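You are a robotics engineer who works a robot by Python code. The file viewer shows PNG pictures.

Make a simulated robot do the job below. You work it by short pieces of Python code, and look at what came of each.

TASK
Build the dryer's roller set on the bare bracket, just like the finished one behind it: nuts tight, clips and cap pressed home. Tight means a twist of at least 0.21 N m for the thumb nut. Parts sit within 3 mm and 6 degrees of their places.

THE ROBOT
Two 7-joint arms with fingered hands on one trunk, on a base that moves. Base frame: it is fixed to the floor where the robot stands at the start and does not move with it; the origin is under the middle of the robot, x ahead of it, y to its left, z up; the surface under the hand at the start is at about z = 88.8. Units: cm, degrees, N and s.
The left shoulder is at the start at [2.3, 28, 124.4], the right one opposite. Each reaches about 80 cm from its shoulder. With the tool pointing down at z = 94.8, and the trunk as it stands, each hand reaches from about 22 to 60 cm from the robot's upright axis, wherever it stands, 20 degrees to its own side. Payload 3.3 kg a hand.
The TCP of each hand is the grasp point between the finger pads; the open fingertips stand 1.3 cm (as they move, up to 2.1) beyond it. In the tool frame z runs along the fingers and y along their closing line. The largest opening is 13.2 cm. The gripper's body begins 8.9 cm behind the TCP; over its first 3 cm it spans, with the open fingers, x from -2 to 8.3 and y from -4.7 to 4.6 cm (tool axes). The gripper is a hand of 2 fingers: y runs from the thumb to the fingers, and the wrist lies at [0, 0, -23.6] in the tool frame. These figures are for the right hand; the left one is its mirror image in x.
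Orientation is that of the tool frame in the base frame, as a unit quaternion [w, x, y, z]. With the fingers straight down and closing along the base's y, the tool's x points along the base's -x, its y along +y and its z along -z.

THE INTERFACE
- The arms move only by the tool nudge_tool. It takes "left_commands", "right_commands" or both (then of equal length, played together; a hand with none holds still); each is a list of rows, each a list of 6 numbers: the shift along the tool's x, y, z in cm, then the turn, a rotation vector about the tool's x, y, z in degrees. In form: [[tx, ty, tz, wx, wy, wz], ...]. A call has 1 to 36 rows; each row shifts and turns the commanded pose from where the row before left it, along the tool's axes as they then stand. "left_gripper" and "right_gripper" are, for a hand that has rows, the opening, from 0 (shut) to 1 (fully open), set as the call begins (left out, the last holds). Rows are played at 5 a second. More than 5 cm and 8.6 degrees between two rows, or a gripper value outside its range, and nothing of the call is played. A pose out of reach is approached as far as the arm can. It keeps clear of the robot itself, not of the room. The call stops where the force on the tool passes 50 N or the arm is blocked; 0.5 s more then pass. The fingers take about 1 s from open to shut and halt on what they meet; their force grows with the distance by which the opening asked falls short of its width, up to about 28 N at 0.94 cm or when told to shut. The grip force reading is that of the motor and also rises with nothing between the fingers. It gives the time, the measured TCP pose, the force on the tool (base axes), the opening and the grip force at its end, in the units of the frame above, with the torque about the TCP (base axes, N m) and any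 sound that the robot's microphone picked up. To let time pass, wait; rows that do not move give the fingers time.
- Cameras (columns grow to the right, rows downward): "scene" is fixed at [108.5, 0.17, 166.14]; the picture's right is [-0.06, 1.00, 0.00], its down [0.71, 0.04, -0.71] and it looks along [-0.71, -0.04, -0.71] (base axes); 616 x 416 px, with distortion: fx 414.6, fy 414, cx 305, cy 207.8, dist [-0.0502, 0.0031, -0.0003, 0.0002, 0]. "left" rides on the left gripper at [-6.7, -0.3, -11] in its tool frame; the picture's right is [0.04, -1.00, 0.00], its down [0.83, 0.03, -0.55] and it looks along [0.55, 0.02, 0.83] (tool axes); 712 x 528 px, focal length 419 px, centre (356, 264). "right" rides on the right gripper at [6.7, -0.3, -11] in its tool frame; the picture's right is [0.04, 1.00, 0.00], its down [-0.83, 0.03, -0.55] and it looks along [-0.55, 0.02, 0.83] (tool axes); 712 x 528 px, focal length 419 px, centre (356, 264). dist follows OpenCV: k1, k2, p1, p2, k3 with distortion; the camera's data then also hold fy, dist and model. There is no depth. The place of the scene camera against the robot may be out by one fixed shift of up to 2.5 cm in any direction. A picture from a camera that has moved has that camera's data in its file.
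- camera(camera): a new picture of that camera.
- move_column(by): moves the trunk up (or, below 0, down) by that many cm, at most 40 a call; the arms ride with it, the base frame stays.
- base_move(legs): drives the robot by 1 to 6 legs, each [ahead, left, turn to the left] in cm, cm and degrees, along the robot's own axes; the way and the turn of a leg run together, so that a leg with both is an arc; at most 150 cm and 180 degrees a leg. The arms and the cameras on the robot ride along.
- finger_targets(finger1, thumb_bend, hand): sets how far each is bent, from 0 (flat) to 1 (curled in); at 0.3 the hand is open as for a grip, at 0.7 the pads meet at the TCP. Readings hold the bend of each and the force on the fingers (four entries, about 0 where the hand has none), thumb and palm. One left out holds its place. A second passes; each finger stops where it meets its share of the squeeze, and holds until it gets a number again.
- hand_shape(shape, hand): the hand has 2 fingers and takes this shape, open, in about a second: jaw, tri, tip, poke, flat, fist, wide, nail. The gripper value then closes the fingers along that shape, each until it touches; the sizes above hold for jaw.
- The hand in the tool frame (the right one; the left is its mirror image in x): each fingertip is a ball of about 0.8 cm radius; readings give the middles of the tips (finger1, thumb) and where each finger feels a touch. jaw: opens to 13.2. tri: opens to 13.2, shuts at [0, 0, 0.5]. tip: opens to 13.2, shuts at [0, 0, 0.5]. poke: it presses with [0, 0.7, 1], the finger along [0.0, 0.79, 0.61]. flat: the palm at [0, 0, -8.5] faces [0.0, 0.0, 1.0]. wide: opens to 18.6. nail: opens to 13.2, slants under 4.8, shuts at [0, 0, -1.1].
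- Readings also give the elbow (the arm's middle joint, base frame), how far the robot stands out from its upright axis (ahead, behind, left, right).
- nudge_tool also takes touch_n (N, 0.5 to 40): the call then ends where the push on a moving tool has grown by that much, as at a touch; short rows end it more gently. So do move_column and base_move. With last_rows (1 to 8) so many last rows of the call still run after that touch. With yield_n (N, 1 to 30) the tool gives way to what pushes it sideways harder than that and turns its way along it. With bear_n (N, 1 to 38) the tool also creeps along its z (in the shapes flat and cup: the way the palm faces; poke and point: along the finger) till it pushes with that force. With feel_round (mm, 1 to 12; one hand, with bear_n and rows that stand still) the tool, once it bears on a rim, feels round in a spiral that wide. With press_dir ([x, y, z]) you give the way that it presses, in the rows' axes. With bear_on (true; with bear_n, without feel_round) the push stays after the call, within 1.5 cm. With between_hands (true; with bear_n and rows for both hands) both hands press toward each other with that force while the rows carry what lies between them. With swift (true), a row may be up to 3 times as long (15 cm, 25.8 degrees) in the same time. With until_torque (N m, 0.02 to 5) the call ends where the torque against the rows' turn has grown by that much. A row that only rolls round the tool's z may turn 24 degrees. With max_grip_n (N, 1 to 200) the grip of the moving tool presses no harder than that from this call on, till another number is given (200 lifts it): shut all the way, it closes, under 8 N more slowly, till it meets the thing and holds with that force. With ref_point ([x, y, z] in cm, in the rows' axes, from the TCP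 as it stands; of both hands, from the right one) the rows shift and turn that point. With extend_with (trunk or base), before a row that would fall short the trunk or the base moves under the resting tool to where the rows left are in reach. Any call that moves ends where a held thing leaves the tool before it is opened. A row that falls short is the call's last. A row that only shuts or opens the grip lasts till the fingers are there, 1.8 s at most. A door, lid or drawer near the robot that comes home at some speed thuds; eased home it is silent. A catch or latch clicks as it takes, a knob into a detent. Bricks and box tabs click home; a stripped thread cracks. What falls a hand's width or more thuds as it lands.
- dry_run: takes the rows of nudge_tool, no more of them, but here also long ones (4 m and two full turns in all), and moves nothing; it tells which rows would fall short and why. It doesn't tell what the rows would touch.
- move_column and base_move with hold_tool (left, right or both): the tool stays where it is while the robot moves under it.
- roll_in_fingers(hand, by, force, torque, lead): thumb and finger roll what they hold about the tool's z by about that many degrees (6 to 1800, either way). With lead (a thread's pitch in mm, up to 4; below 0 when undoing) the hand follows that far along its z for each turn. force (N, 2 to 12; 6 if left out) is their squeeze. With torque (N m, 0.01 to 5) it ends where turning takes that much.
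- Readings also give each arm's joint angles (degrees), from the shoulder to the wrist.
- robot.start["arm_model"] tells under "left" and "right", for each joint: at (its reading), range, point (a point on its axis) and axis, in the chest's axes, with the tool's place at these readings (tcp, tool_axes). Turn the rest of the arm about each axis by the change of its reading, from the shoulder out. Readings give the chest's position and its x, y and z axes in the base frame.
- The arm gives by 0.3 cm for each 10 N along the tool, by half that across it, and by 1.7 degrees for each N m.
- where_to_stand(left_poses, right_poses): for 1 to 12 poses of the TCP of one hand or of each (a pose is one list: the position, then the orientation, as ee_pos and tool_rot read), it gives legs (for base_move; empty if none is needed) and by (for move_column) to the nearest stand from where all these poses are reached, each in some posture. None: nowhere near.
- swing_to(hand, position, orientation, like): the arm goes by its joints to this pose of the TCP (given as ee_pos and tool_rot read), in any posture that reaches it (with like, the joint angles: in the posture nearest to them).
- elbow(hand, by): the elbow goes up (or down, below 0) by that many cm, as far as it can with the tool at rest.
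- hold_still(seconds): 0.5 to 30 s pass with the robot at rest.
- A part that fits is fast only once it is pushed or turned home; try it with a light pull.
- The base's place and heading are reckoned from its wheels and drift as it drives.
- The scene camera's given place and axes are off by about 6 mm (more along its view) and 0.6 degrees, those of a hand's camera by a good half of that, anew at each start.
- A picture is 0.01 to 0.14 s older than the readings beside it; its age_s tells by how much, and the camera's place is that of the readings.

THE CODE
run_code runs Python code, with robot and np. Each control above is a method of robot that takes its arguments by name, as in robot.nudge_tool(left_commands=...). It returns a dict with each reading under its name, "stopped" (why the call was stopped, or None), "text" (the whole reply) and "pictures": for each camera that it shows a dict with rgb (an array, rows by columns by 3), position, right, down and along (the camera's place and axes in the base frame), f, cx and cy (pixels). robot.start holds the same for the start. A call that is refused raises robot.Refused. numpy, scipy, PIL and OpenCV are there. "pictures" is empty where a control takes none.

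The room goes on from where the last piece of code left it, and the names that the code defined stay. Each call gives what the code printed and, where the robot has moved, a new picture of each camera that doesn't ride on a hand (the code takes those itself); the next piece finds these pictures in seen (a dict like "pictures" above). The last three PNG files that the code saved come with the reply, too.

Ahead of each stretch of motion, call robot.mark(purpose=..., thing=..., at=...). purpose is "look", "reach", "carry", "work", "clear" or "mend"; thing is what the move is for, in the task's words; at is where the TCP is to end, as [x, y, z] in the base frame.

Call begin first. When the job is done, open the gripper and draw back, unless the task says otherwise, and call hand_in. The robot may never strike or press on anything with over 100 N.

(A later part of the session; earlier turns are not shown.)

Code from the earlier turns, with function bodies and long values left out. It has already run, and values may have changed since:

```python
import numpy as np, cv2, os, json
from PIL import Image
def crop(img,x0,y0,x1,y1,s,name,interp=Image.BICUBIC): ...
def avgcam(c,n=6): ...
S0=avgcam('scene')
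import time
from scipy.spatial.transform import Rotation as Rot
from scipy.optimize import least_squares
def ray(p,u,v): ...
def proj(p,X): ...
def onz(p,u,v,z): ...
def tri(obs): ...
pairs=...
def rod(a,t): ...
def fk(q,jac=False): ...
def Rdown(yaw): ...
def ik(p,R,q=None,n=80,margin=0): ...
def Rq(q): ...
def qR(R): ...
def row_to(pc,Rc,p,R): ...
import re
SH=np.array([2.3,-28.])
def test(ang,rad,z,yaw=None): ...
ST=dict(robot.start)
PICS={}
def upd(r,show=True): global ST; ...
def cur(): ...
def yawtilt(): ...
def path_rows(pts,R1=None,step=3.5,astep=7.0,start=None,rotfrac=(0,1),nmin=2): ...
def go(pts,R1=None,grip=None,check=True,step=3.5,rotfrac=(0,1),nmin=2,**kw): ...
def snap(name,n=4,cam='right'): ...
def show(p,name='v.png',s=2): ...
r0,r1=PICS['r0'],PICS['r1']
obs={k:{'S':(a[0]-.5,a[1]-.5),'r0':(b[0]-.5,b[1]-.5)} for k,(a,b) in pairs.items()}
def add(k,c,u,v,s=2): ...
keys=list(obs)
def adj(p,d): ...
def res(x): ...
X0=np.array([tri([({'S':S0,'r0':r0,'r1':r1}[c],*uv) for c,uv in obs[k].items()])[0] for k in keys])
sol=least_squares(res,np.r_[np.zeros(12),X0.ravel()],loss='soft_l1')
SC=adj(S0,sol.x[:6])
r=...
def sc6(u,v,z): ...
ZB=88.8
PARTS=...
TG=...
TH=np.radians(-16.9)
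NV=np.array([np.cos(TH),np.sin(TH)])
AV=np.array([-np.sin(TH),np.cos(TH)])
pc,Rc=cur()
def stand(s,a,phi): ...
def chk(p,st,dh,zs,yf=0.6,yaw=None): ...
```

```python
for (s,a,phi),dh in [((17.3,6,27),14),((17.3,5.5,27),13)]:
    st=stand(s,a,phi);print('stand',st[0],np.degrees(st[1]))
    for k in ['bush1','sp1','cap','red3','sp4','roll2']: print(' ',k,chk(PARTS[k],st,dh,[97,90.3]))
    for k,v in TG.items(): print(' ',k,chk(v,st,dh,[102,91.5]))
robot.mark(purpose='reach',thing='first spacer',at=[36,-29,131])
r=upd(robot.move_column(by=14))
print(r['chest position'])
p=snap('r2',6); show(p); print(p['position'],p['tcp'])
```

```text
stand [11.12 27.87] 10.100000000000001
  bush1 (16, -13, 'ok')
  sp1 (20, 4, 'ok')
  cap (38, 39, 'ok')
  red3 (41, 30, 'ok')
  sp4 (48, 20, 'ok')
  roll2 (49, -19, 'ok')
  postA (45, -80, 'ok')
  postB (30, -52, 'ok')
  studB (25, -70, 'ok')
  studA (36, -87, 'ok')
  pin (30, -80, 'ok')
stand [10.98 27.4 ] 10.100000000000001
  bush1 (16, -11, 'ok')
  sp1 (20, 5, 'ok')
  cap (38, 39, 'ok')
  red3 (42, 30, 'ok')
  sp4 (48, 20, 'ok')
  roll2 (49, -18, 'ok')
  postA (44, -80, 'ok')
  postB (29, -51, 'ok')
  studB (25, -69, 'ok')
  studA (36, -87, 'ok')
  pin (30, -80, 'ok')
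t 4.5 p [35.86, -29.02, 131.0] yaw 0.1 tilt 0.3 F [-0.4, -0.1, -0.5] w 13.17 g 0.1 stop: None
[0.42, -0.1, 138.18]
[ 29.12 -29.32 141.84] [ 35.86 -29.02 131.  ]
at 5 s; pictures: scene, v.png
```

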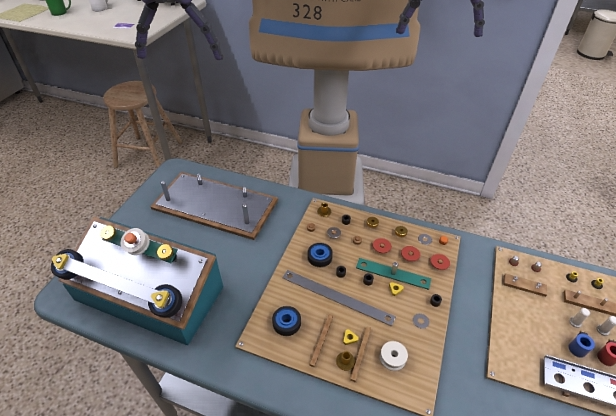

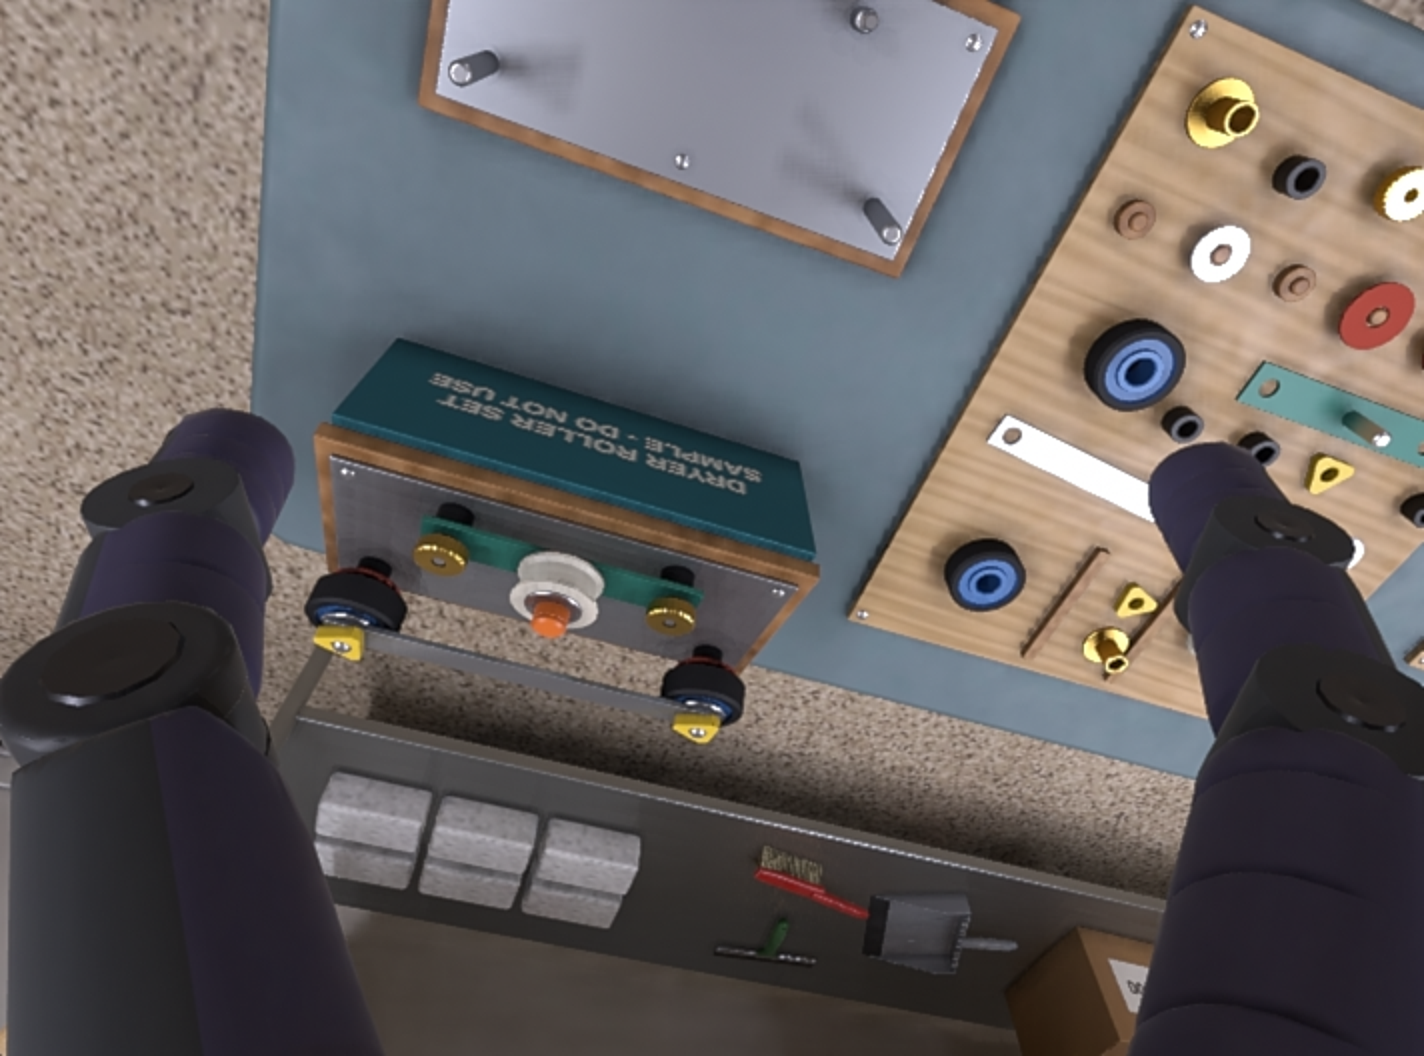

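```python
def leg_to(x,y,thdeg):
    bx,by,bt=ST['robot x, y, heading'];t=np.radians(bt)
    d=np.array([[np.cos(t),np.sin(t)],[-np.sin(t),np.cos(t)]])@np.array([x-bx,y-by]);a=np.radians(thdeg-bt)
    V=np.eye(2) if abs(a)<1e-4 else np.array([[np.sin(a),-(1-np.cos(a))],[1-np.cos(a),np.sin(a)]])/a
    return [float(v) for v in np.linalg.solve(V,d)]+[float(thdeg-bt)]
lg=leg_to(11.1,27.8,10);print(lg)
robot.mark(purpose='reach',thing='first spacer',at=[51.5,5.5,131])
r=upd(robot.base_move(legs=[lg]));print(r['robot x, y, heading'],r['stands out'],r['text'][-300:])
p=snap('r3',6); show(p); print(p['position'],p['tcp'])
```

```text
[13.715944601676329, 26.77240462068895, 10.1]
t 6.7 p [51.61, 4.87, 131.11] yaw 10.1 tilt 0.2 F [0.1, -0.3, 0.1] w 13.17 g 0.0 stop: None
[11.02, 27.48, 10.2] [40.6, 30.3, 44.8, 48.6] , 45.5, 57.9]
right_elbow: [35.9, -9.95, 159.31]
trunk travel left (down, up): [-66.4, 9.7]
robot x, y, heading: [11.02, 27.48, 10.2]
stands out: [40.6, 30.3, 44.8, 48.6]
chest position: [11.82, 27.12, 138.21]
chest axes: [[0.9844, 0.1757, -0.0041], [-0.1757, 0.9844, 0.0017], [0.0043, -0.0009, 1.0]]
[ 44.95   3.38 142.02] [ 51.61   4.87 131.11]
at 7 s; pictures: scene, v.png
```

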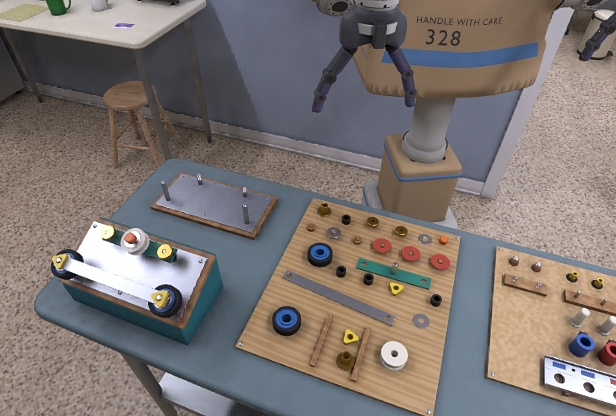

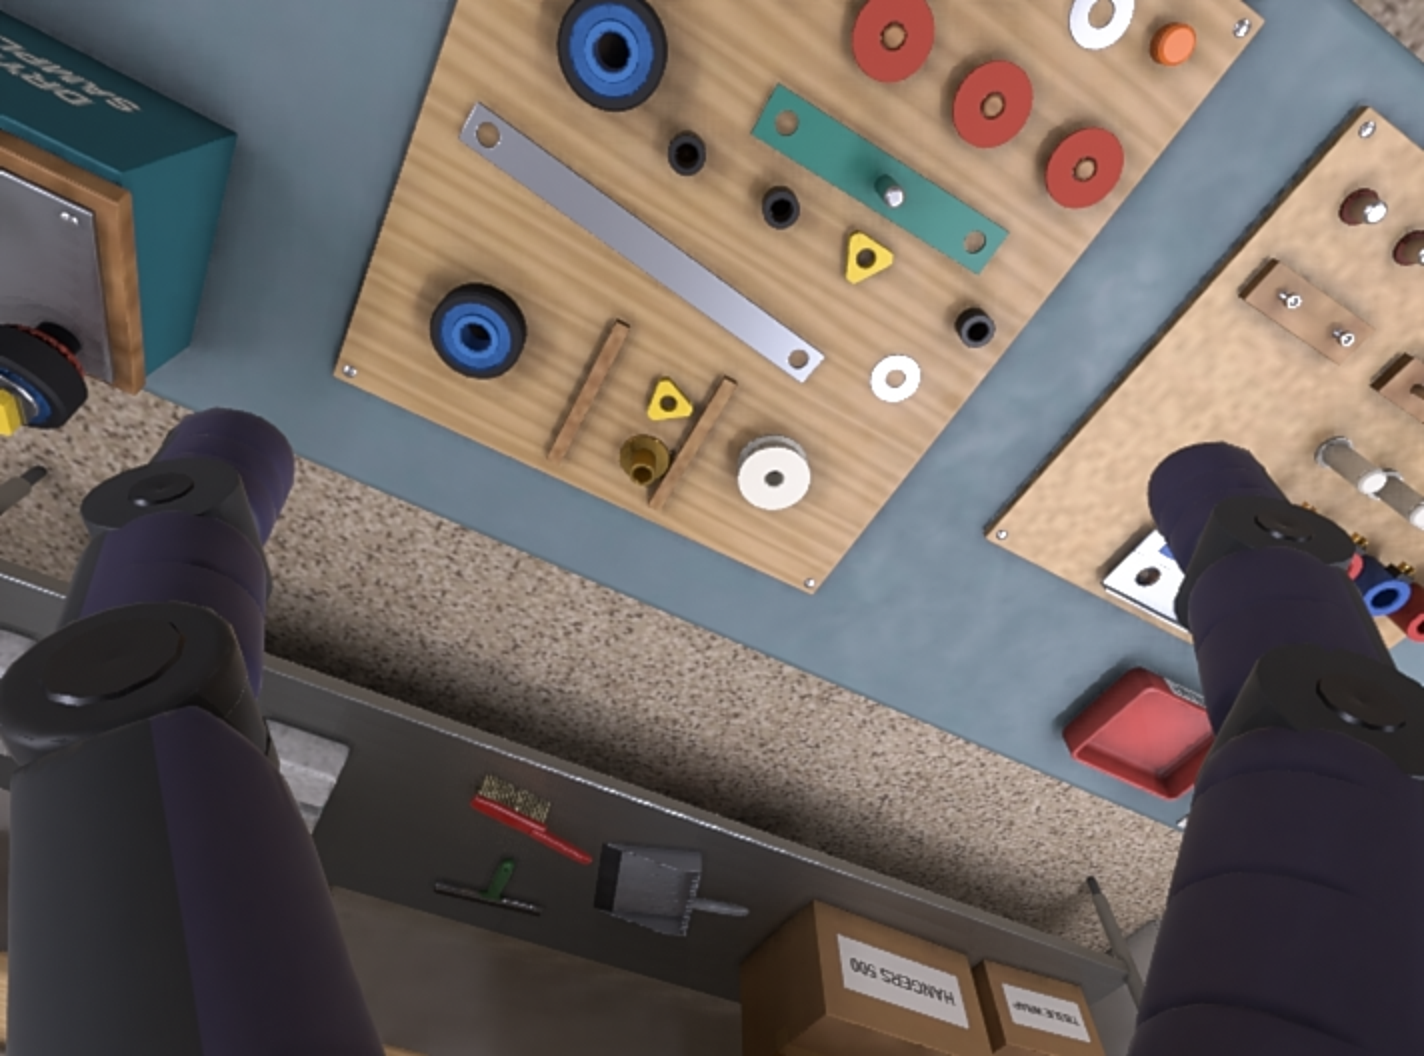

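```python
p=PICS['r3']
sp2=onz(p,687/2-.5,156/2-.5,90.4);print(sp2,PARTS['sp2'],onz(p,613/2-.5,51/2-.5,91),PARTS['roll1'],onz(p,774/2-.5,479/2-.5,90.9),PARTS['pulley'])
robot.mark(purpose='reach',thing='spacer',at=[float(sp2[0]),float(sp2[1]),90.7])
r=go([[sp2[0],sp2[1],95.0]],Rdown(10),grip=4.0/13.2,step=4.2)
print(r['right_fingertips'],r['right_bend'],r['right_joint angles'],r['chest position'])
p=snap('h_sp2',4); show(p); print(p['position'],p['tcp'])
```

```text
[53.69  3.8  90.4 ] [53.52  4.34 90.4 ] [49.39 -1.06 91.  ] [49.38 -0.58 91.  ] [72.93 13.97 90.9 ] [73.24 14.52 90.9 ]
t 10.2 p [53.87, 3.91, 94.89] yaw 10.1 tilt 0.2 F [0.6, -0.5, -0.3] w 3.94 g 0.0 stop: None
[[0.03, 2.7, 0.5], [0.04, -2.77, 0.48]] [0.58, 0.58] [90.2, 36.1, -123.7, 94.8, -56.5, -2.7, 57.9] [11.78, 27.27, 138.27]
[ 47.2    2.41 105.85] [53.87  3.91 94.89]
at 10 s; pictures: scene, v.png
```

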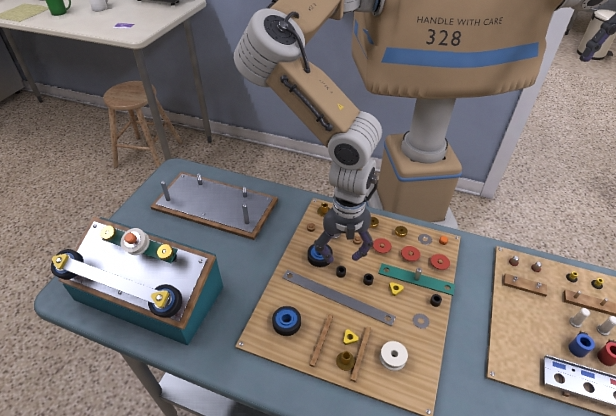

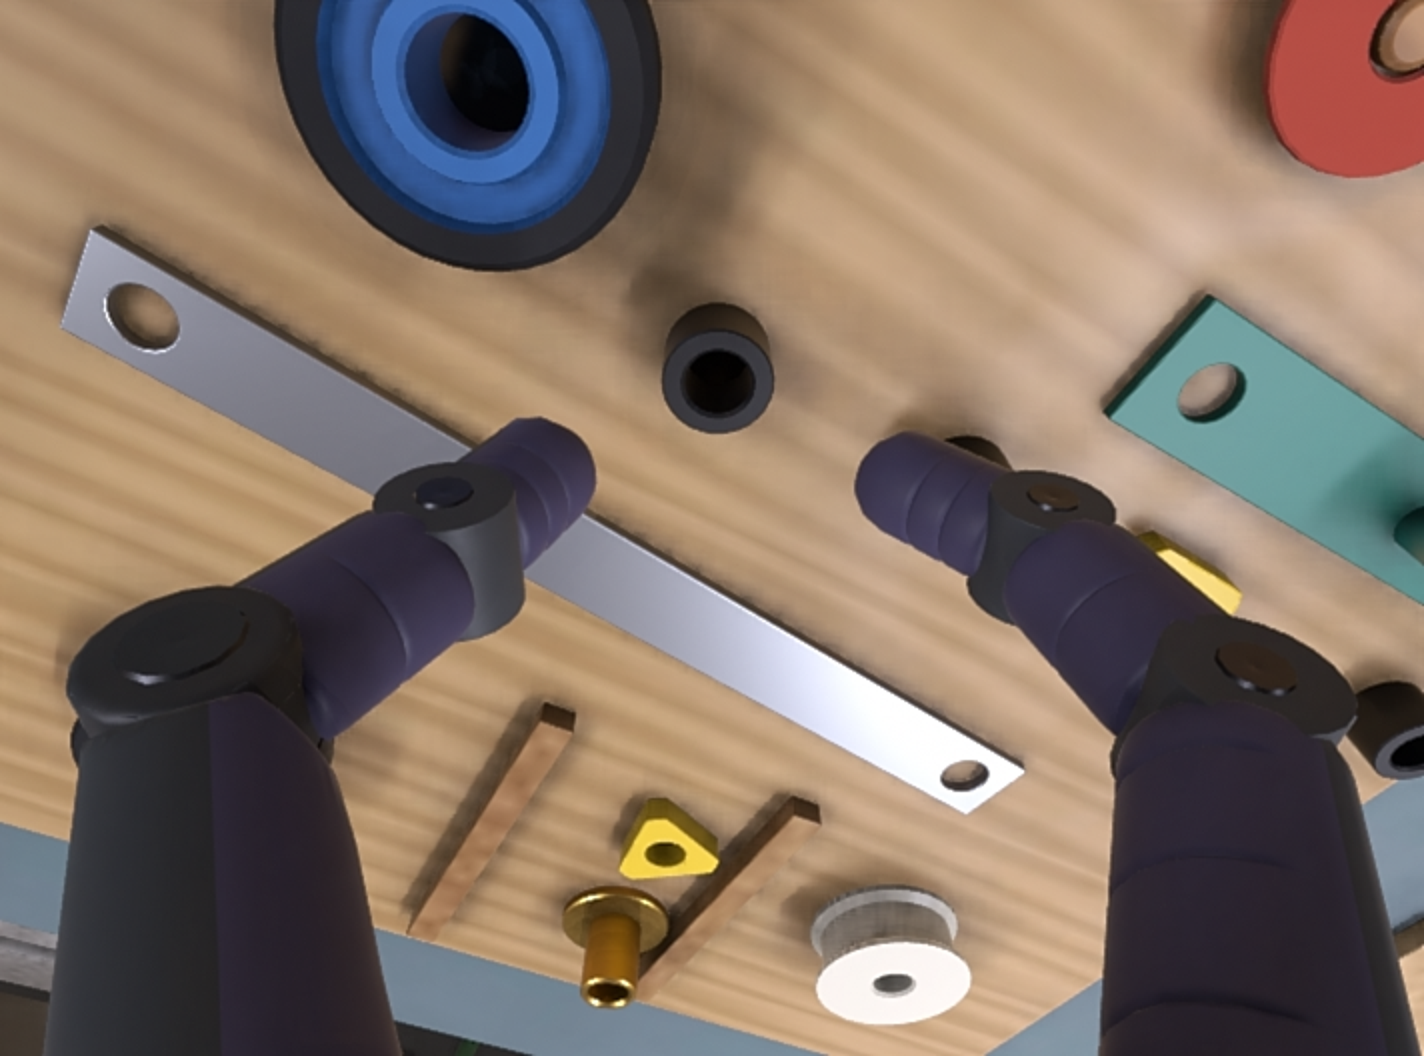

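```python
from scipy.ndimage import map_coordinates, gaussian_filter1d
def samp(p,X):
    uv=proj(p,X.reshape(-1,3));im=p.setdefault('f32',p['rgb'].astype(np.float32))
    out=np.stack([map_coordinates(im[:,:,k],[uv[:,1]-OFF,uv[:,0]-OFF],order=1,mode='nearest') for k in range(3)],-1)
    return out.reshape(X.shape[:-1]+(3,))
OFF=0.0
def camdir(p,c):
    d=np.array(p['position'][:2])-np.array(c[:2]); return np.degrees(np.arctan2(d[1],d[0]))
def fitc(p,c,z,r,sign=0,arcs=((-180,180),),band=0.15,fixr=False,it=4,verbose=False):
    # arcs in degrees from the direction that points to the camera; sign +1: brighter outside
    c=np.array(c[:2],float);a0=camdir(p,c)
    A=np.radians(a0+np.concatenate([np.arange(a,b,4.) for a,b in arcs]));U=np.stack([np.cos(A),np.sin(A)],1)
    px=np.linalg.norm(np.array(p['position'])-np.r_[c,z])/p['f']
    for i in range(it):
        b=max(band*(0.65**i),1.6*px);t=np.arange(-b-2*px,b+2*px,px/4)
        X=np.concatenate([c+U[:,None,:]*(r+t)[None,:,None],np.full((len(A),len(t),1),z)],2)
        I=samp(p,X);G=gaussian_filter1d(I,2.5,axis=1,order=1)
        g=np.linalg.norm(G,axis=2) if sign==0 else sign*G.sum(2)
        g=np.where(np.abs(t)[None,:]<=b,g,-1e9);k=g.argmax(1);w=np.maximum(g.max(1),1e-3)
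        Q=c+U*(r+t[k])[:,None];w=np.sqrt(np.minimum(w/np.median(w),1.3))
        f=lambda x:(np.linalg.norm(Q-x[:2],axis=1)-(r if fixr else x[2]))*w
        s=least_squares(f,np.r_[c,r],loss='cauchy',f_scale=px*0.6);c=s.x[:2];r=r if fixr else s.x[2]
    e=np.abs(np.linalg.norm(Q-c,axis=1)-r)
    return dict(c=np.r_[c,z],r=float(r),inl=float((e<px*0.8).mean()),Q=np.c_[Q,np.full(len(Q),z)],uv=proj(p,np.r_[c,z])[0])
def circ(c,r,n=90):
    a=np.linspace(0,2*np.pi,n);return np.array(c)+np.stack([r*np.cos(a),r*np.sin(a),0*a],1)
def view(p,uv,half=60,s=8,fits=(),circs=(),pts=(),name='v.png',gam=0.75,halfv=None):
    hv=halfv or half
    u0,v0=int(uv[0]-half),int(uv[1]-hv)
    im=Image.fromarray((255*(p['rgb']/255.)**gam).astype(np.uint8)).crop((u0,v0,u0+2*half,v0+2*hv)).resize((2*half*s,2*hv*s),Image.BICUBIC)
    a=np.array(im)
    def T(X): return ((proj(p,X)-OFF-[u0,v0]+.5)*s-.5).round().astype(int)
    for f in fits:
        for q in T(circ(f['c'],f['r'],48)): cv2.circle(a,tuple(int(v) for v in q),1,(0,255,0),-1)
        cv2.drawMarker(a,tuple(int(v) for v in T(f['c'])[0]),(0,255,0),cv2.MARKER_CROSS,12,1)
    for c,r in circs:
        for q in T(circ(c,r,48)): cv2.circle(a,tuple(int(v) for v in q),1,(255,0,255),-1)
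    for X in pts: cv2.drawMarker(a,tuple(int(v) for v in T(X)[0]),(255,0,0),cv2.MARKER_CROSS,14,1)
    if name: Image.fromarray(a).save(name)
    return a
def pf(n,f): print(n,f['c'],'r %.3f inl %.2f'%(f['r'],f['inl']))
h=PICS['h_sp2'];r3=PICS['r3']
for n,uh,u3,z,r,arcs in [('sp2',(718,381),(687,156),90.4,0.9,((45,315),)),('strapA',(143,317),(487,134),89.2,0.65,((-90,90),)),('strapB',(964,774),(799,357),89.2,.65,((-180,180),)),('armA',(1211,392),(787,123),89.2,.65,((-180,180),)),('pulley',(893,982),(774,479),91,2.2,((70,290),))]:
    X,e=tri([(h,uh[0]/2-.5,uh[1]/2-.5),(r3,u3[0]/2-.5,u3[1]/2-.5)])
    f1=fitc(h,onz(h,uh[0]/2-.5,uh[1]/2-.5,X[2]),X[2],r,arcs=arcs);f2=fitc(r3,X,X[2],r,arcs=arcs)
    print(n,X,e);pf(' h',f1);pf(' r3',f2);print('  tri',*tri([(h,*f1['uv']),(r3,*f2['uv'])]))
f=fitc(h,onz(h,358.5,190,90.4),90.4,0.9,arcs=((45,315),));fi=fitc(h,f['c'],90.4,0.6);pf('in',fi)
tips=[h['tcp']+h['R']@np.array(t) for t in h['tips']]
view(h,(360,215),half=140,halfv=80,s=5,fits=[f,fi],pts=tips,circs=[(t,0.8) for t in tips]+[(f['c']-[0,0,1.6],f['r'])])
```

```text
sp2 [53.62  3.85 90.7 ] [0.06, 0.06]
 h [53.68  3.92 90.7 ] r 0.725 inl 0.94
 r3 [53.59  3.77 90.7 ] r 1.111 inl 1.00
  tri [53.48  3.82 91.2 ] [0.05, 0.05]
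strapA [55.22 -7.59 89.48] [0.05, 0.05]
 h [55.26 -7.55 89.48] r 0.688 inl 1.00
 r3 [55.17 -7.54 89.48] r 0.643 inl 1.00
  tri [55.17 -7.49 89.61] [0.03, 0.03]
strapB [64.21 13.45 89.79] [0.01, 0.01]
 h [64.28 13.51 89.79] r 0.671 inl 1.00
 r3 [64.37 13.46 89.79] r 0.673 inl 1.00
  tri [64.36 13.51 89.74] [0.05, 0.05]
armA [49.79  8.18 97.82] [0.18, 0.18]
 h [49.65  8.22 97.82] r 0.759 inl 0.40
 r3 [49.99  8.13 97.82] r 0.570 inl 1.00
  tri [49.82  8.18 97.82] [0.18, 0.18]
pulley [72.73 13.97 91.2 ] [0.07, 0.07]
 h [72.85 14.08 91.2 ] r 2.516 inl 1.00
 r3 [72.77 13.93 91.2 ] r 2.519 inl 1.00
  tri [72.69 13.95 91.31] [0.05, 0.05]
in [53.81  3.96 90.4 ] r 0.736 inl 0.96
at 10 s; pictures: v.png
```

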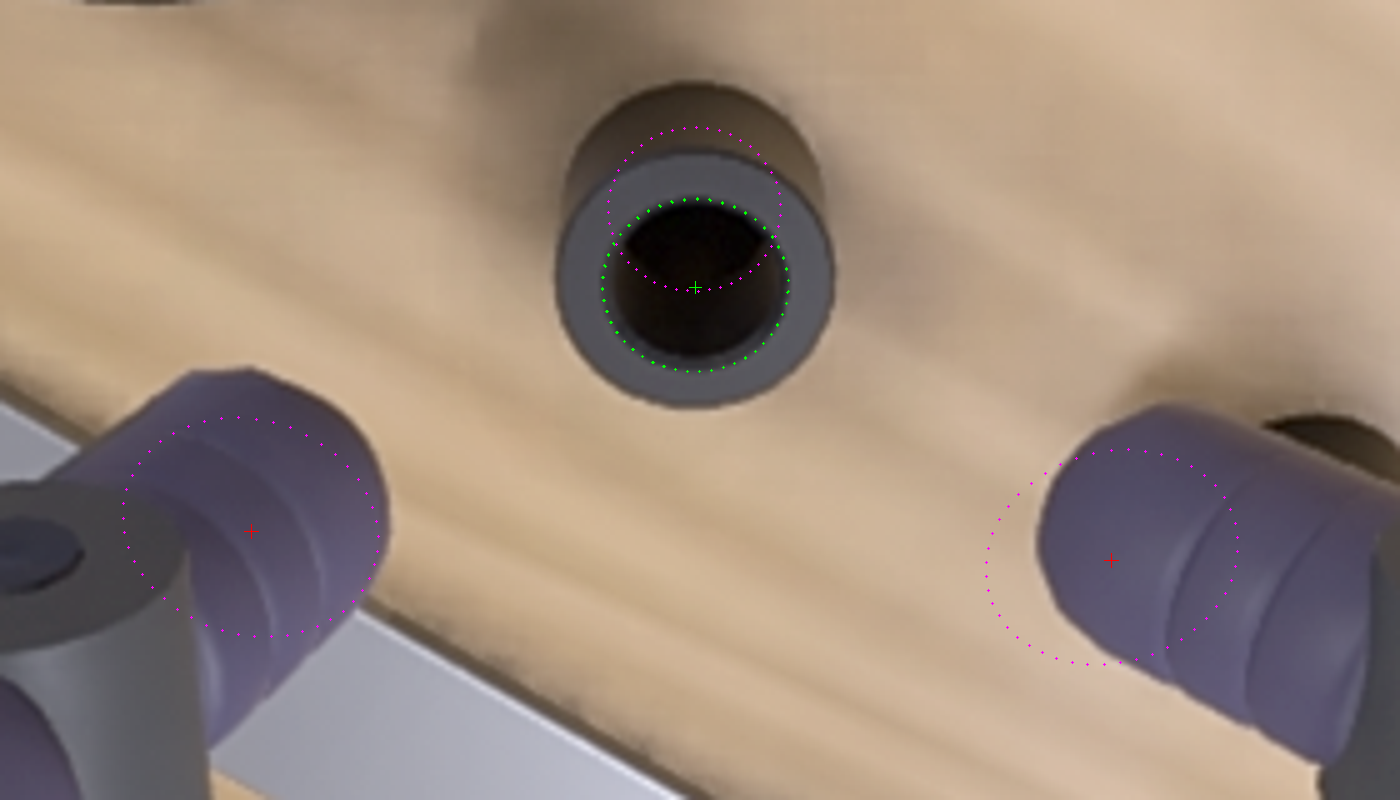

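```python
offs=np.array([q['R'].T@(q['position']-q['tcp']) for q in PICS.values()]);print(offs,offs.mean(0))
def camR(p): return np.stack([p['right'],p['down'],p['along']],1)
MR=Rot.from_matrix([q['R'].T@camR(q) for q in PICS.values()]).mean().as_matrix();print(np.round(MR,4).tolist())
MP=np.array([6.73,-0.3,-10.96])
def toolof(p):
    R=Rot.from_matrix(camR(p)@MR.T).as_matrix(); return np.array(p['position'])-R@MP,R
DM=np.zeros(6)
def cal(p,dm=None,dw=None):
    dm=DM if dm is None else dm
    t,R=toolof(p)
    if dw is not None:
        t=t+dw[:3];R=Rot.from_rotvec(np.radians(dw[3:])).as_matrix()@R
    C=R@Rot.from_rotvec(np.radians(dm[3:])).as_matrix()@MR
    q=dict(p);q.update(position=t+R@(MP+dm[:3]),right=C[:,0],down=C[:,1],along=C[:,2],T=t,TR=R);return q
# offset from the fingertips
hc=cal(h);tipsw=[hc['T']+hc['TR']@np.array(t) for t in h['tips']]
uvp=proj(hc,tipsw).mean(0);uvo=np.array([220+714/5-.5,135+512/5-.5]);D=(np.mean(tipsw,0)-hc['position'])@hc['along']
dd=(uvo-uvp)*D/hc['f'];print(uvp,uvo,dd)
DM[:3]=-(MR[:,0]*dd[0]+MR[:,1]*dd[1]);print('DM',DM)
hc=cal(h);r3c=cal(r3)
ZB=89.5
f=fitc(hc,onz(hc,358.5,190,ZB+1.55),ZB+1.55,1.08,sign=1,arcs=((70,290),),band=0.1);pf('top',f)
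fb=fitc(hc,f['c'],ZB,f['r'],sign=1,arcs=((-70,70),),band=0.15);pf('bot',fb)
fs=fitc(hc,onz(hc,71,158,89.7),89.7,.67,arcs=((-90,90),));fs3=fitc(r3c,fs['c'],89.7,.67,arcs=((-90,90),));print(tri([(hc,*fs['uv']),(r3c,*fs3['uv'])]))
```

```text
[[  6.86  -0.21 -10.97]
 [  6.67  -0.3  -10.82]
 [  6.78  -0.26 -10.81]
 [  6.84  -0.32 -10.89]
 [  6.85  -0.33 -10.94]] [  6.8   -0.28 -10.89]
[[0.0397, -0.8319, -0.5535], [0.9992, 0.0334, 0.0215], [0.0006, -0.5539, 0.8326]]
[355.72 239.82] [362.3 236.9] [ 0.21 -0.09]
DM [-0.09 -0.2  -0.05  0.    0.    0.  ]
top [53.64  3.7  91.05] r 1.080 inl 1.00
bot [53.68  3.7  89.5 ] r 1.085 inl 1.00
(array([55.28, -7.67, 89.67]), [0.03, 0.03])
at 10 s; pictures: none, as the robot has not moved
```

```python
ZB=89.45
def est():
    p=robot.camera(camera='right')['pictures']['right'];t,R=toolof(p);t0,R0=cur()
    return (t+t0)/2,Rot.from_matrix([R,R0]).mean().as_matrix()
def move(pts,R1=None,grip=None,step=3.5,rotfrac=(0,1),nmin=2,start=None,tail=0,check=True,**kw):
    rows=path_rows(pts,R1,step=step,rotfrac=rotfrac,nmin=nmin,start=est() if start is None else start)+[[0]*6]*tail
    if check:
        t=robot.dry_run(right_commands=rows)['text']
        if not t.startswith('every'): raise RuntimeError(t)
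    if grip is not None: kw['right_gripper']=float(grip)
    return upd(robot.nudge_tool(right_commands=rows,**kw))
def shut(n,**kw):
    r=upd(robot.nudge_tool(right_commands=[[0]*6],right_gripper=0,max_grip_n=n,**kw));print(r['right_fingertips'],r['right_finger forces']);return r
r=move([[53.66,3.70,90.95]],Rdown(10),step=1.8,start=(hc['T'],hc['TR']))
p=cal(snap('g_sp2',2));print(p['T'])
f=fitc(p,[53.64,3.7],ZB+1.55,1.08,sign=1,arcs=((110,250),),band=0.3);pf('top',f);print(p['TR'].T@(f['c']-p['T']))
view(p,(360,235),half=140,halfv=80,s=5,fits=[f])
```

```text
t 11.3 p [53.78, 3.8, 91.06] yaw 9.6 tilt 0.1 F [1.5, -0.2, -0.1] w 3.94 g 0.0 stop: None
[53.78  3.83 91.03]
top [53.66  3.78 91.  ] r 1.076 inl 1.00
[ 0.12 -0.03  0.03]
at 11 s; pictures: scene, v.png
```

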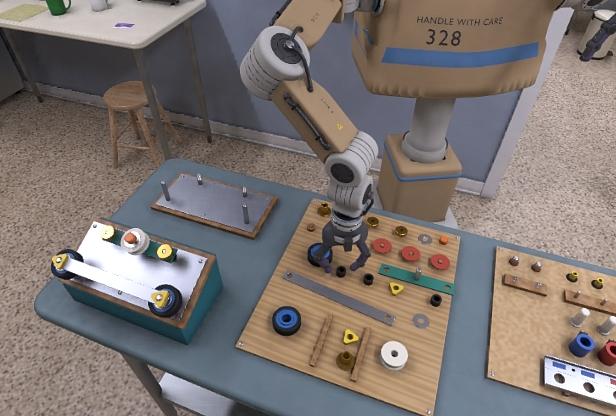

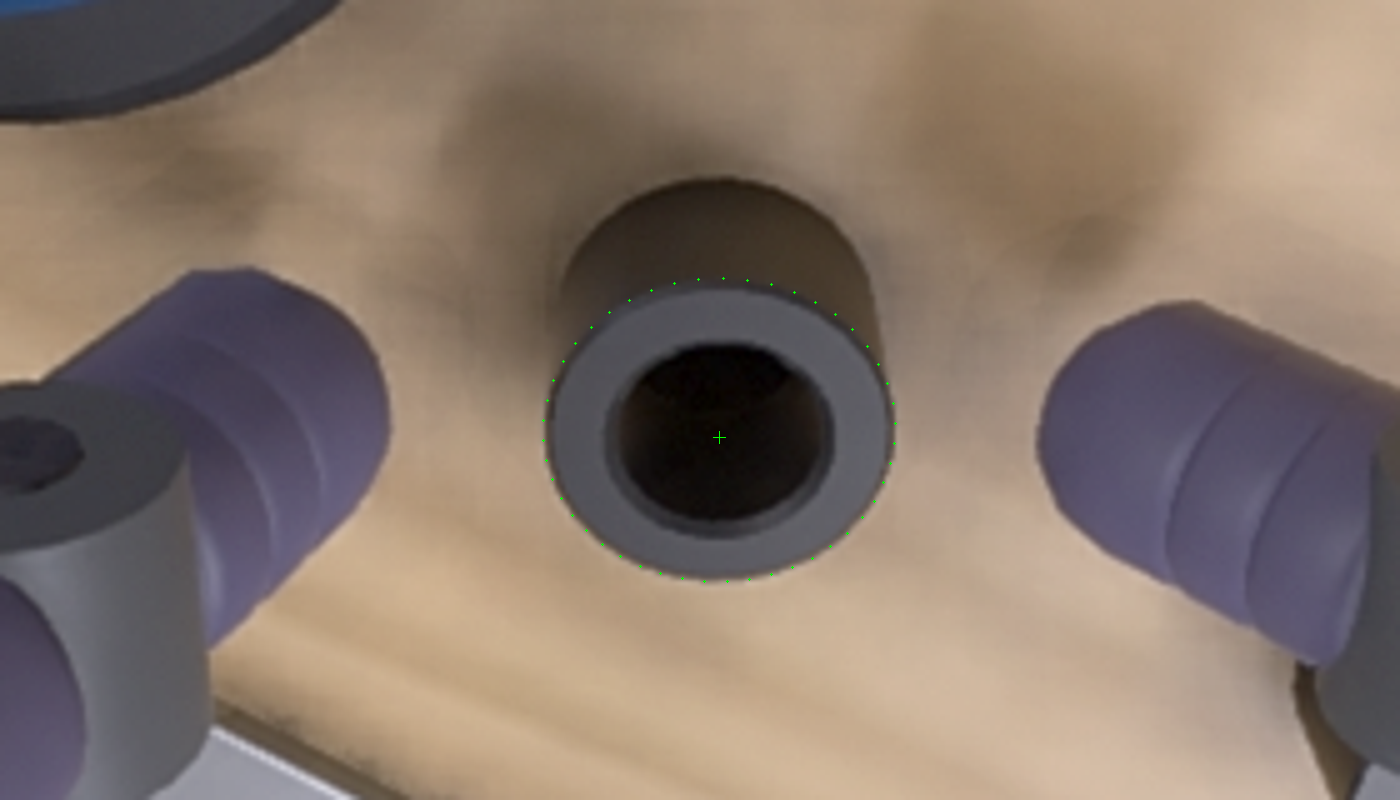

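```python
r=shut(12)
print(r['text'][r['text'].find('right_ee_pos'):])
p=cal(snap('c_sp2',2));print(p['T'])
f=fitc(p,[53.64,3.7],ZB+1.55,0.72,sign=1,band=0.12);pf('in',f);print(p['TR'].T@(f['c']-p['T']))
view(p,(360,235),half=140,halfv=80,s=5,fits=[f])
```

```text
t 13.0 p [53.86, 3.68, 91.29] yaw 9.5 tilt 0.3 F [-1.0, 0.2, 6.4] w 1.62 g 9.2 stop: None
[[0.05, 1.02, 0.31], [0.03, -1.12, 0.17]] [4.8, 0.1, 0.1, 0.0, 6.4, 0.0]
right_ee_pos: [53.86, 3.68, 91.29]
right_tool_rot: [0.002, -0.083, 0.997, -0.001]
right_force: [-1.0, 0.2, 6.4]
right_mean force: [0.18, 0.07, 1.4]
right_wrist_torque: [0.0, -0.02, 0.02]
right_width: 1.62
right_grasp_force: 9.2
right_shape: jaw
right_bend: [0.7, 0.66]
right_finger forces: [4.8, 0.1, 0.1, 0.0, 6.4, 0.0]
right_fingertips: [[0.05, 1.02, 0.31], [0.03, -1.12, 0.17]]
right_touch: [[-0.13, 0.79, 1.01], [0.01, -1.21, 1.14]]
right_joint angles: [84.7, 34.5, -124.2, 89.6, -52.5, -4.6, 55.5]
right_elbow: [45.39, -10.15, 134.67]
right joints allow a turn about the tool's z of: [130.0, -230.0]
trunk travel left (down, up): [-66.4, 9.7]
robot x, y, heading: [11.24, 27.2, 10.1]
stands out: [43.3, 30.3, 45.1, 50.2]
chest position: [11.67, 27.44, 138.2]
chest axes: [[0.9845, 0.1753, -0.0044], [-0.1753, 0.9845, 0.0001], [0.0044, 0.0007, 1.0]]
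[53.76  3.87 91.29]
in [53.68  3.59 91.  ] r 0.705 inl 0.52
[ 0.12 -0.26  0.29]
at 13 s; pictures: scene, v.png
```

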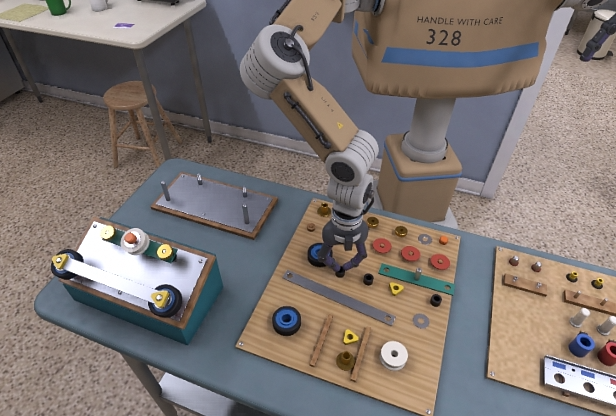

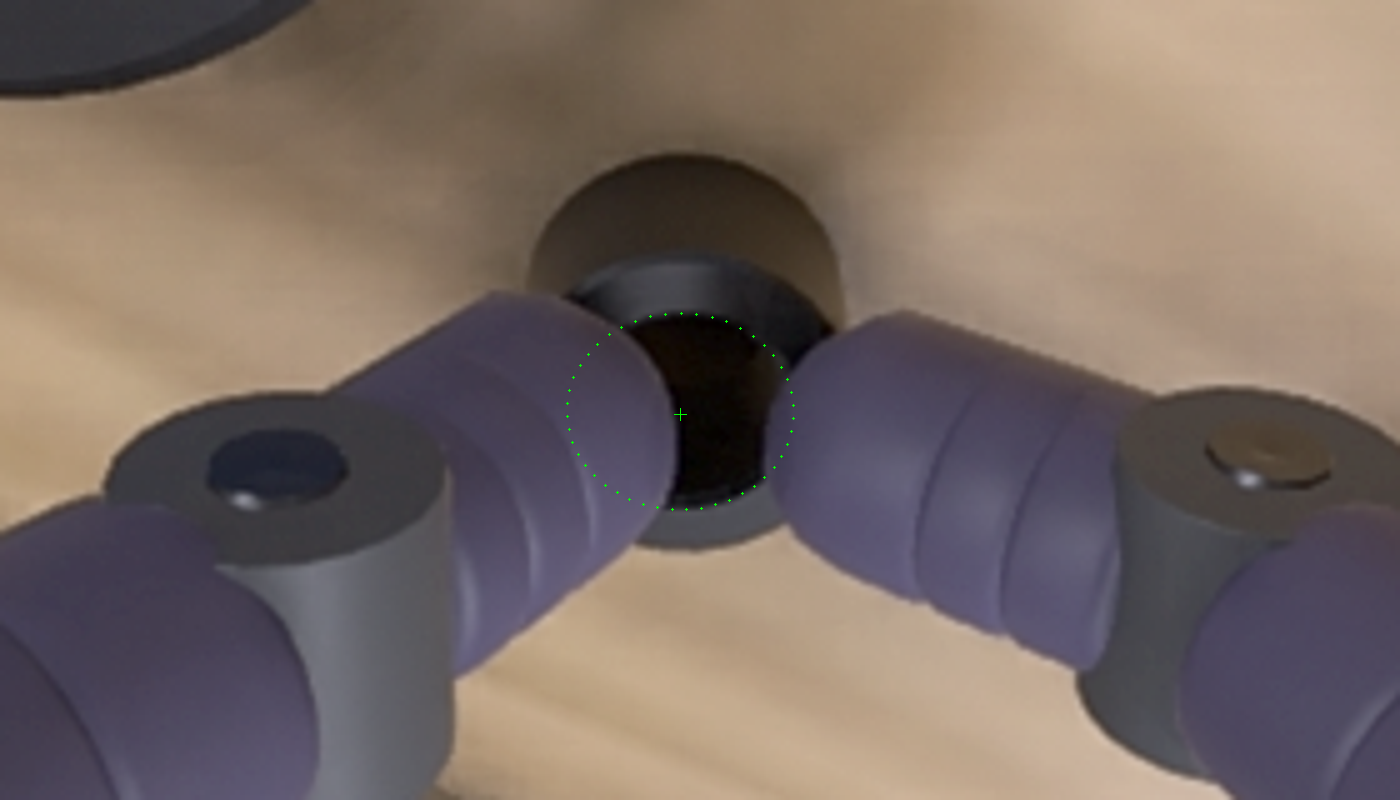

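```python
tipobs=[('r3',[[0,7.37,0.58],[0.05,-7.36,0.52]],(1148/2-.5,294/2-.5)),('h_sp2',PICS['h_sp2']['tips'],(220+1038/5-.5,220+390/5-.5)),('c_sp2',PICS['c_sp2']['tips'],(220+765/5-.5,220+678/5-.5))]
def tang(dm,tip,r,side):
    q=MR.T@(np.array(tip)-(MP+dm));a=np.arctan2(q[0],q[2])-side*np.arcsin(r/np.hypot(q[0],q[2]));return 356+418.8*np.tan(a)
def rs(x):
    dm=MR@np.array([x[0],0.1,x[1]]);e=[]
    for n,t,(ur,ul) in tipobs: e+=[tang(dm,t[0],x[2],1)-ur,tang(dm,t[1],x[2],-1)-ul]
    return e
s=least_squares(rs,[-.2,.5,.8]);print(s.x,s.fun)
DM[:3]=MR@np.array([-0.2,0.12,0.6]);print(DM)
for n in ['h_sp2','g_sp2','c_sp2']:
    p=cal(PICS[n]);zt=90.27
    if n!='c_sp2':
        f=fitc(p,[54.1,3.8],zt,1.1,sign=1,arcs=((100,260),),band=0.3);pf(n+' top',f)
    for zb in (88.72,):
        fb=fitc(p,[54.1,3.8],zb,1.1,sign=1,arcs=((-60,60),),band=0.3,fixr=True);pf(n+' bot',fb);print('   tool',p['TR'].T@(fb['c']-p['T']))
p=cal(PICS['c_sp2']);tips=[p['T']+p['TR']@np.array(t) for t in p['tips']]
view(p,(360,235),half=140,halfv=80,s=5,fits=[fb],pts=tips,circs=[(t,0.8) for t in tips]+[(fb['c']+[0,0,1.55],1.1)])
```

```text
[-0.21  0.64  0.8 ] [ 1.12  0.64 -0.43  1.14 -0.66 -1.7 ]
[-0.44 -0.18  0.43  0.    0.    0.  ]
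h_sp2 top [54.11  3.81 90.27] r 1.100 inl 1.00
h_sp2 bot [54.13  3.81 88.72] r 1.100 inl 1.00
   tool [-0.39 -0.13  6.15]
g_sp2 top [54.15  3.9  90.27] r 1.100 inl 1.00
g_sp2 bot [54.19  3.9  88.72] r 1.100 inl 1.00
   tool [-0.41  0.    2.31]
c_sp2 bot [54.16  3.72 88.72] r 1.100 inl 1.00
   tool [-0.36 -0.21  2.57]
at 13 s; pictures: v.png
```

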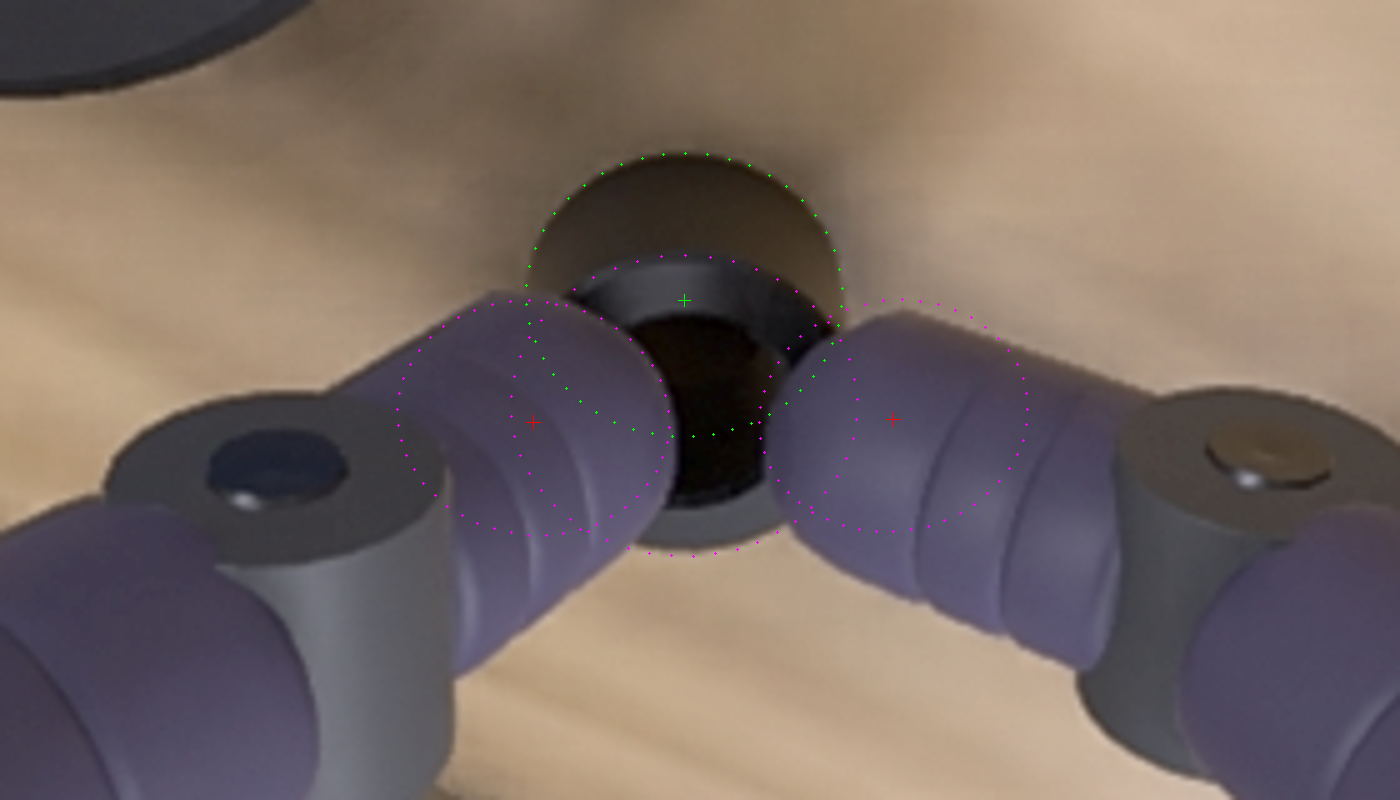

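```python
DM[:3]=MR@np.array([-0.2,0.08,0.6]);ZB=88.75
def cmdpose():
    # where the next rows start, read from dry runs (nothing moves)
    _,R=cur();tp=np.array(ST['right_fingertips']).mean(0);o=[]
    for k in range(5):
        d=np.ones(3)*(k-2)*0.02
        r=robot.dry_run(right_commands=[[float(a) for a in R.T@d]+[0,0,0]])
        o.append(np.array(r['right fingertips at the last pose, as now bent (base frame)']).mean(0)-d)
    return np.mean(o,0)-R@tp
print(cmdpose(),cur()[0],toolof(robot.camera(camera='right')['pictures']['right'])[0])
```

```text
[53.71  3.81 91.06] [53.86  3.68 91.29] [53.76  3.87 91.29]
at 13 s; pictures: scene
```

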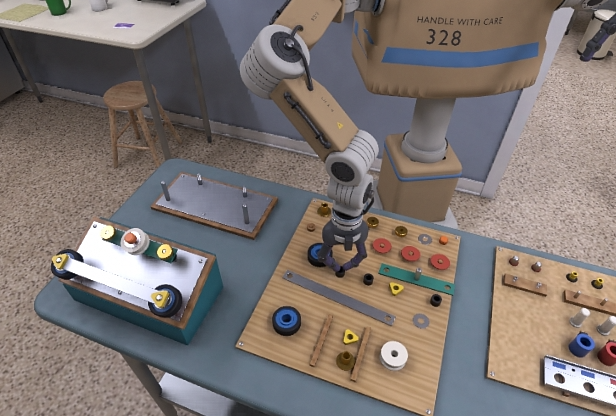

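```python
KEY='right fingertips at the last pose, as now bent (base frame)'
def cmd():
    tp=np.array(ST['right_fingertips']).mean(0)
    def q(d): return np.array(robot.dry_run(right_commands=[[float(a) for a in d]+[0,0,0]])[KEY]).mean(0)
    ex=(q([60,0,0])-q([-60,0,0]))/120;ez=(q([0,0,60])-q([0,0,-60]))/120
    R=Rot.from_matrix(np.stack([ex,np.cross(ez,ex),ez],1)).as_matrix()
    o=[q(R.T@(np.ones(3)*(k-2)*0.02))-(k-2)*0.02 for k in range(5)]
    return np.mean(o,0)-R@tp,R
def yt(R): return np.degrees(np.arctan2(-R[0,1],R[1,1])),np.degrees(np.arccos(np.clip(-R[2,2],-1,1)))
est=cmd
t=time.time();c,Rc_=cmd();print(c,yt(Rc_),time.time()-t)
p=cal(PICS['c_sp2']);fb=fitc(p,[54.1,3.8],ZB,1.1,sign=1,arcs=((-60,60),),band=0.3,fixr=True);d=fb['c']-p['T'];print(d)
tg=np.r_[c[:2]+d[:2],ZB+1.3+0.2]
robot.mark(purpose='mend',thing='spacer',at=[float(a) for a in tg])
r=move([c+[d[0]*.3,d[1]*.3,0.45],np.r_[tg[:2],c[2]+0.3],tg],Rdown(10),grip=3.6/13.2,step=0.7,start=(c,Rc_))
p=cal(snap('g_sp2b',2));print(p['T'],cmd()[0])
f=fitc(p,tg,ZB+1.5,1.1,sign=1,arcs=((110,250),),band=0.3);pf('top',f);print(p['TR'].T@(f['c']-p['T']))
view(p,(360,235),half=140,halfv=80,s=5,fits=[f])
```

```text
[53.71  3.81 91.06] (np.float64(9.835336812717479), np.float64(0.20705960589715833)) 2.280001163482666
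[ 0.34 -0.16 -2.54]
t 14.2 p [53.99, 3.73, 90.21] yaw 10.1 tilt 0.1 F [-0.6, -0.3, 0.5] w 3.7 g 0.0 stop: None
[53.98  3.64 90.42] [54.05  3.64 90.27]
top [54.77  4.25 90.25] r 0.484 inl 0.54
[-0.89  0.46  0.17]
at 14 s; pictures: scene, v.png
```

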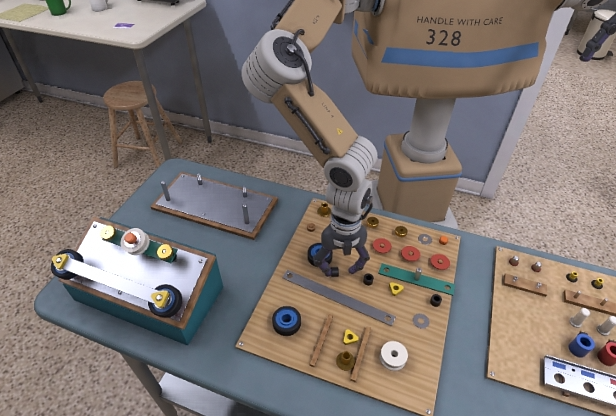

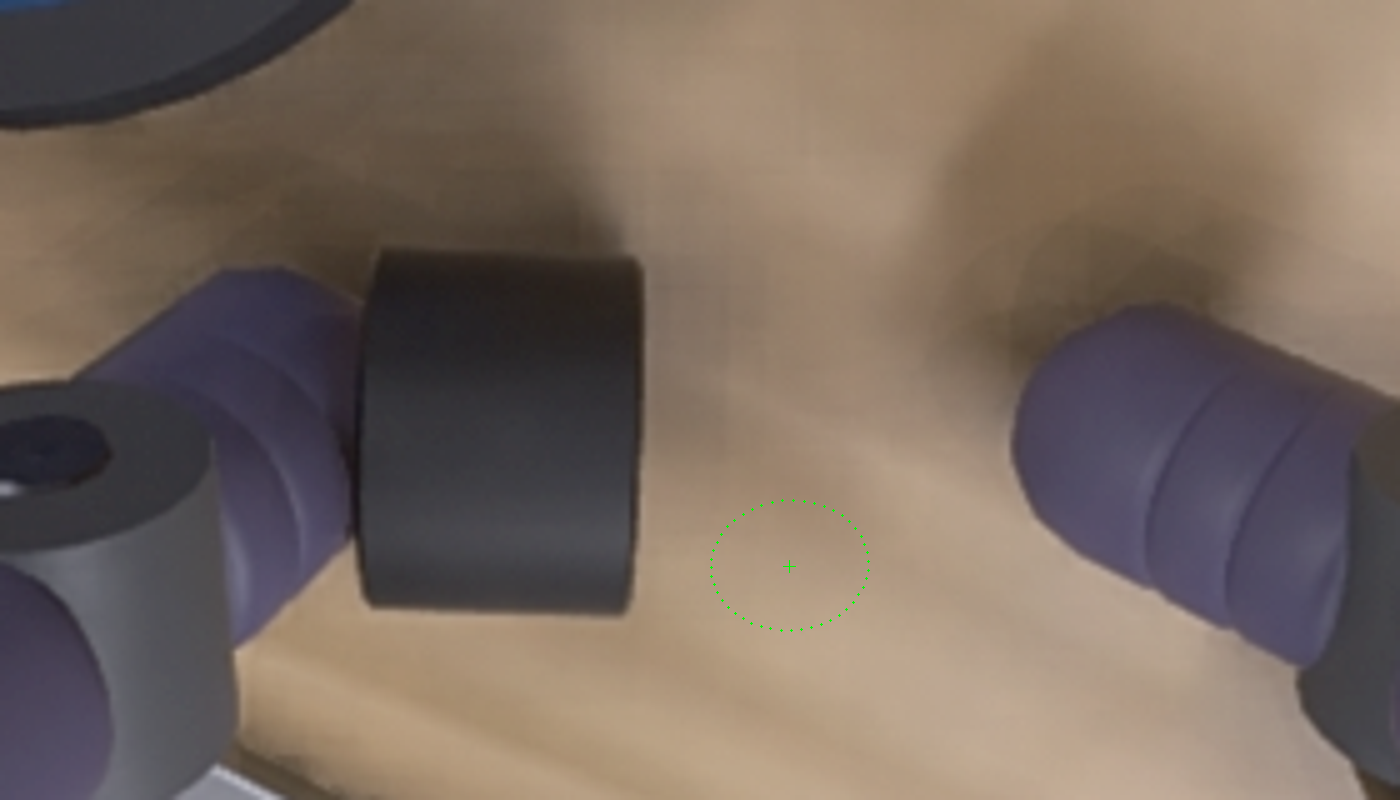

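```python
c,Rc_=cmd()
p=cal(PICS['g_sp2b'])
o,d=ray(p,320.3,240.7);X=o+d*12.73/(d@p['along']);print('spacer centre, tool',p['TR'].T@(X-p['T']),'z',X[2],ST['right_fingertips'])
piv=np.array([2.12,-1.04]);pts=[piv+2.28*np.array([-np.cos(a),np.sin(a)]) for a in np.radians([30,38,46,54,62,70,78,84])]
pts+=[pts[-1]+[0.1,0.3],pts[-1]+[0.0,0.9],pts[-1]+[-0.4,1.6]]
prev=np.zeros(2);rows=[]
for q in pts: rows.append([0,float(q[0]-prev[0]),float(-(q[1]-prev[1])),0,0,0]);prev=q
print(np.array(rows)[:,:3])
robot.mark(purpose='mend',thing='tipped spacer',at=[float(a) for a in c+Rc_@np.array([0,prev[0],-prev[1]])])
r=upd(robot.nudge_tool(right_commands=rows));print(r['text'][-200:])
p=cal(snap('m1',2));show(p)
```

```text
spacer centre, tool [-0.18 -1.32  0.49] z 89.93197149554531 [[0.02, 2.63, 0.54], [0.04, -2.73, 0.45]]
[[ 0.    0.15 -0.1 ]
 [ 0.    0.18 -0.26]
 [ 0.    0.21 -0.24]
 [ 0.    0.24 -0.2 ]
 [ 0.    0.27 -0.17]
 [ 0.    0.29 -0.13]
 [ 0.    0.31 -0.09]
 [ 0.    0.24 -0.04]
 [ 0.    0.1  -0.3 ]
 [ 0.   -0.1  -0.6 ]
 [ 0.   -0.4  -0.7 ]]
t 16.9 p [53.76, 4.99, 93.12] yaw 10.0 tilt 0.2 F [0.4, -0.1, 0.3] w 3.69 g 0.1 stop: None
x, y, heading: [11.24, 27.2, 10.1]
stands out: [43.5, 30.3, 45.0, 50.0]
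chest position: [11.76, 27.29, 138.27]
chest axes: [[0.9845, 0.1753, -0.0048], [-0.1753, 0.9845, 0.0005], [0.0048, 0.0004, 1.0]]
at 17 s; pictures: scene, v.png
```

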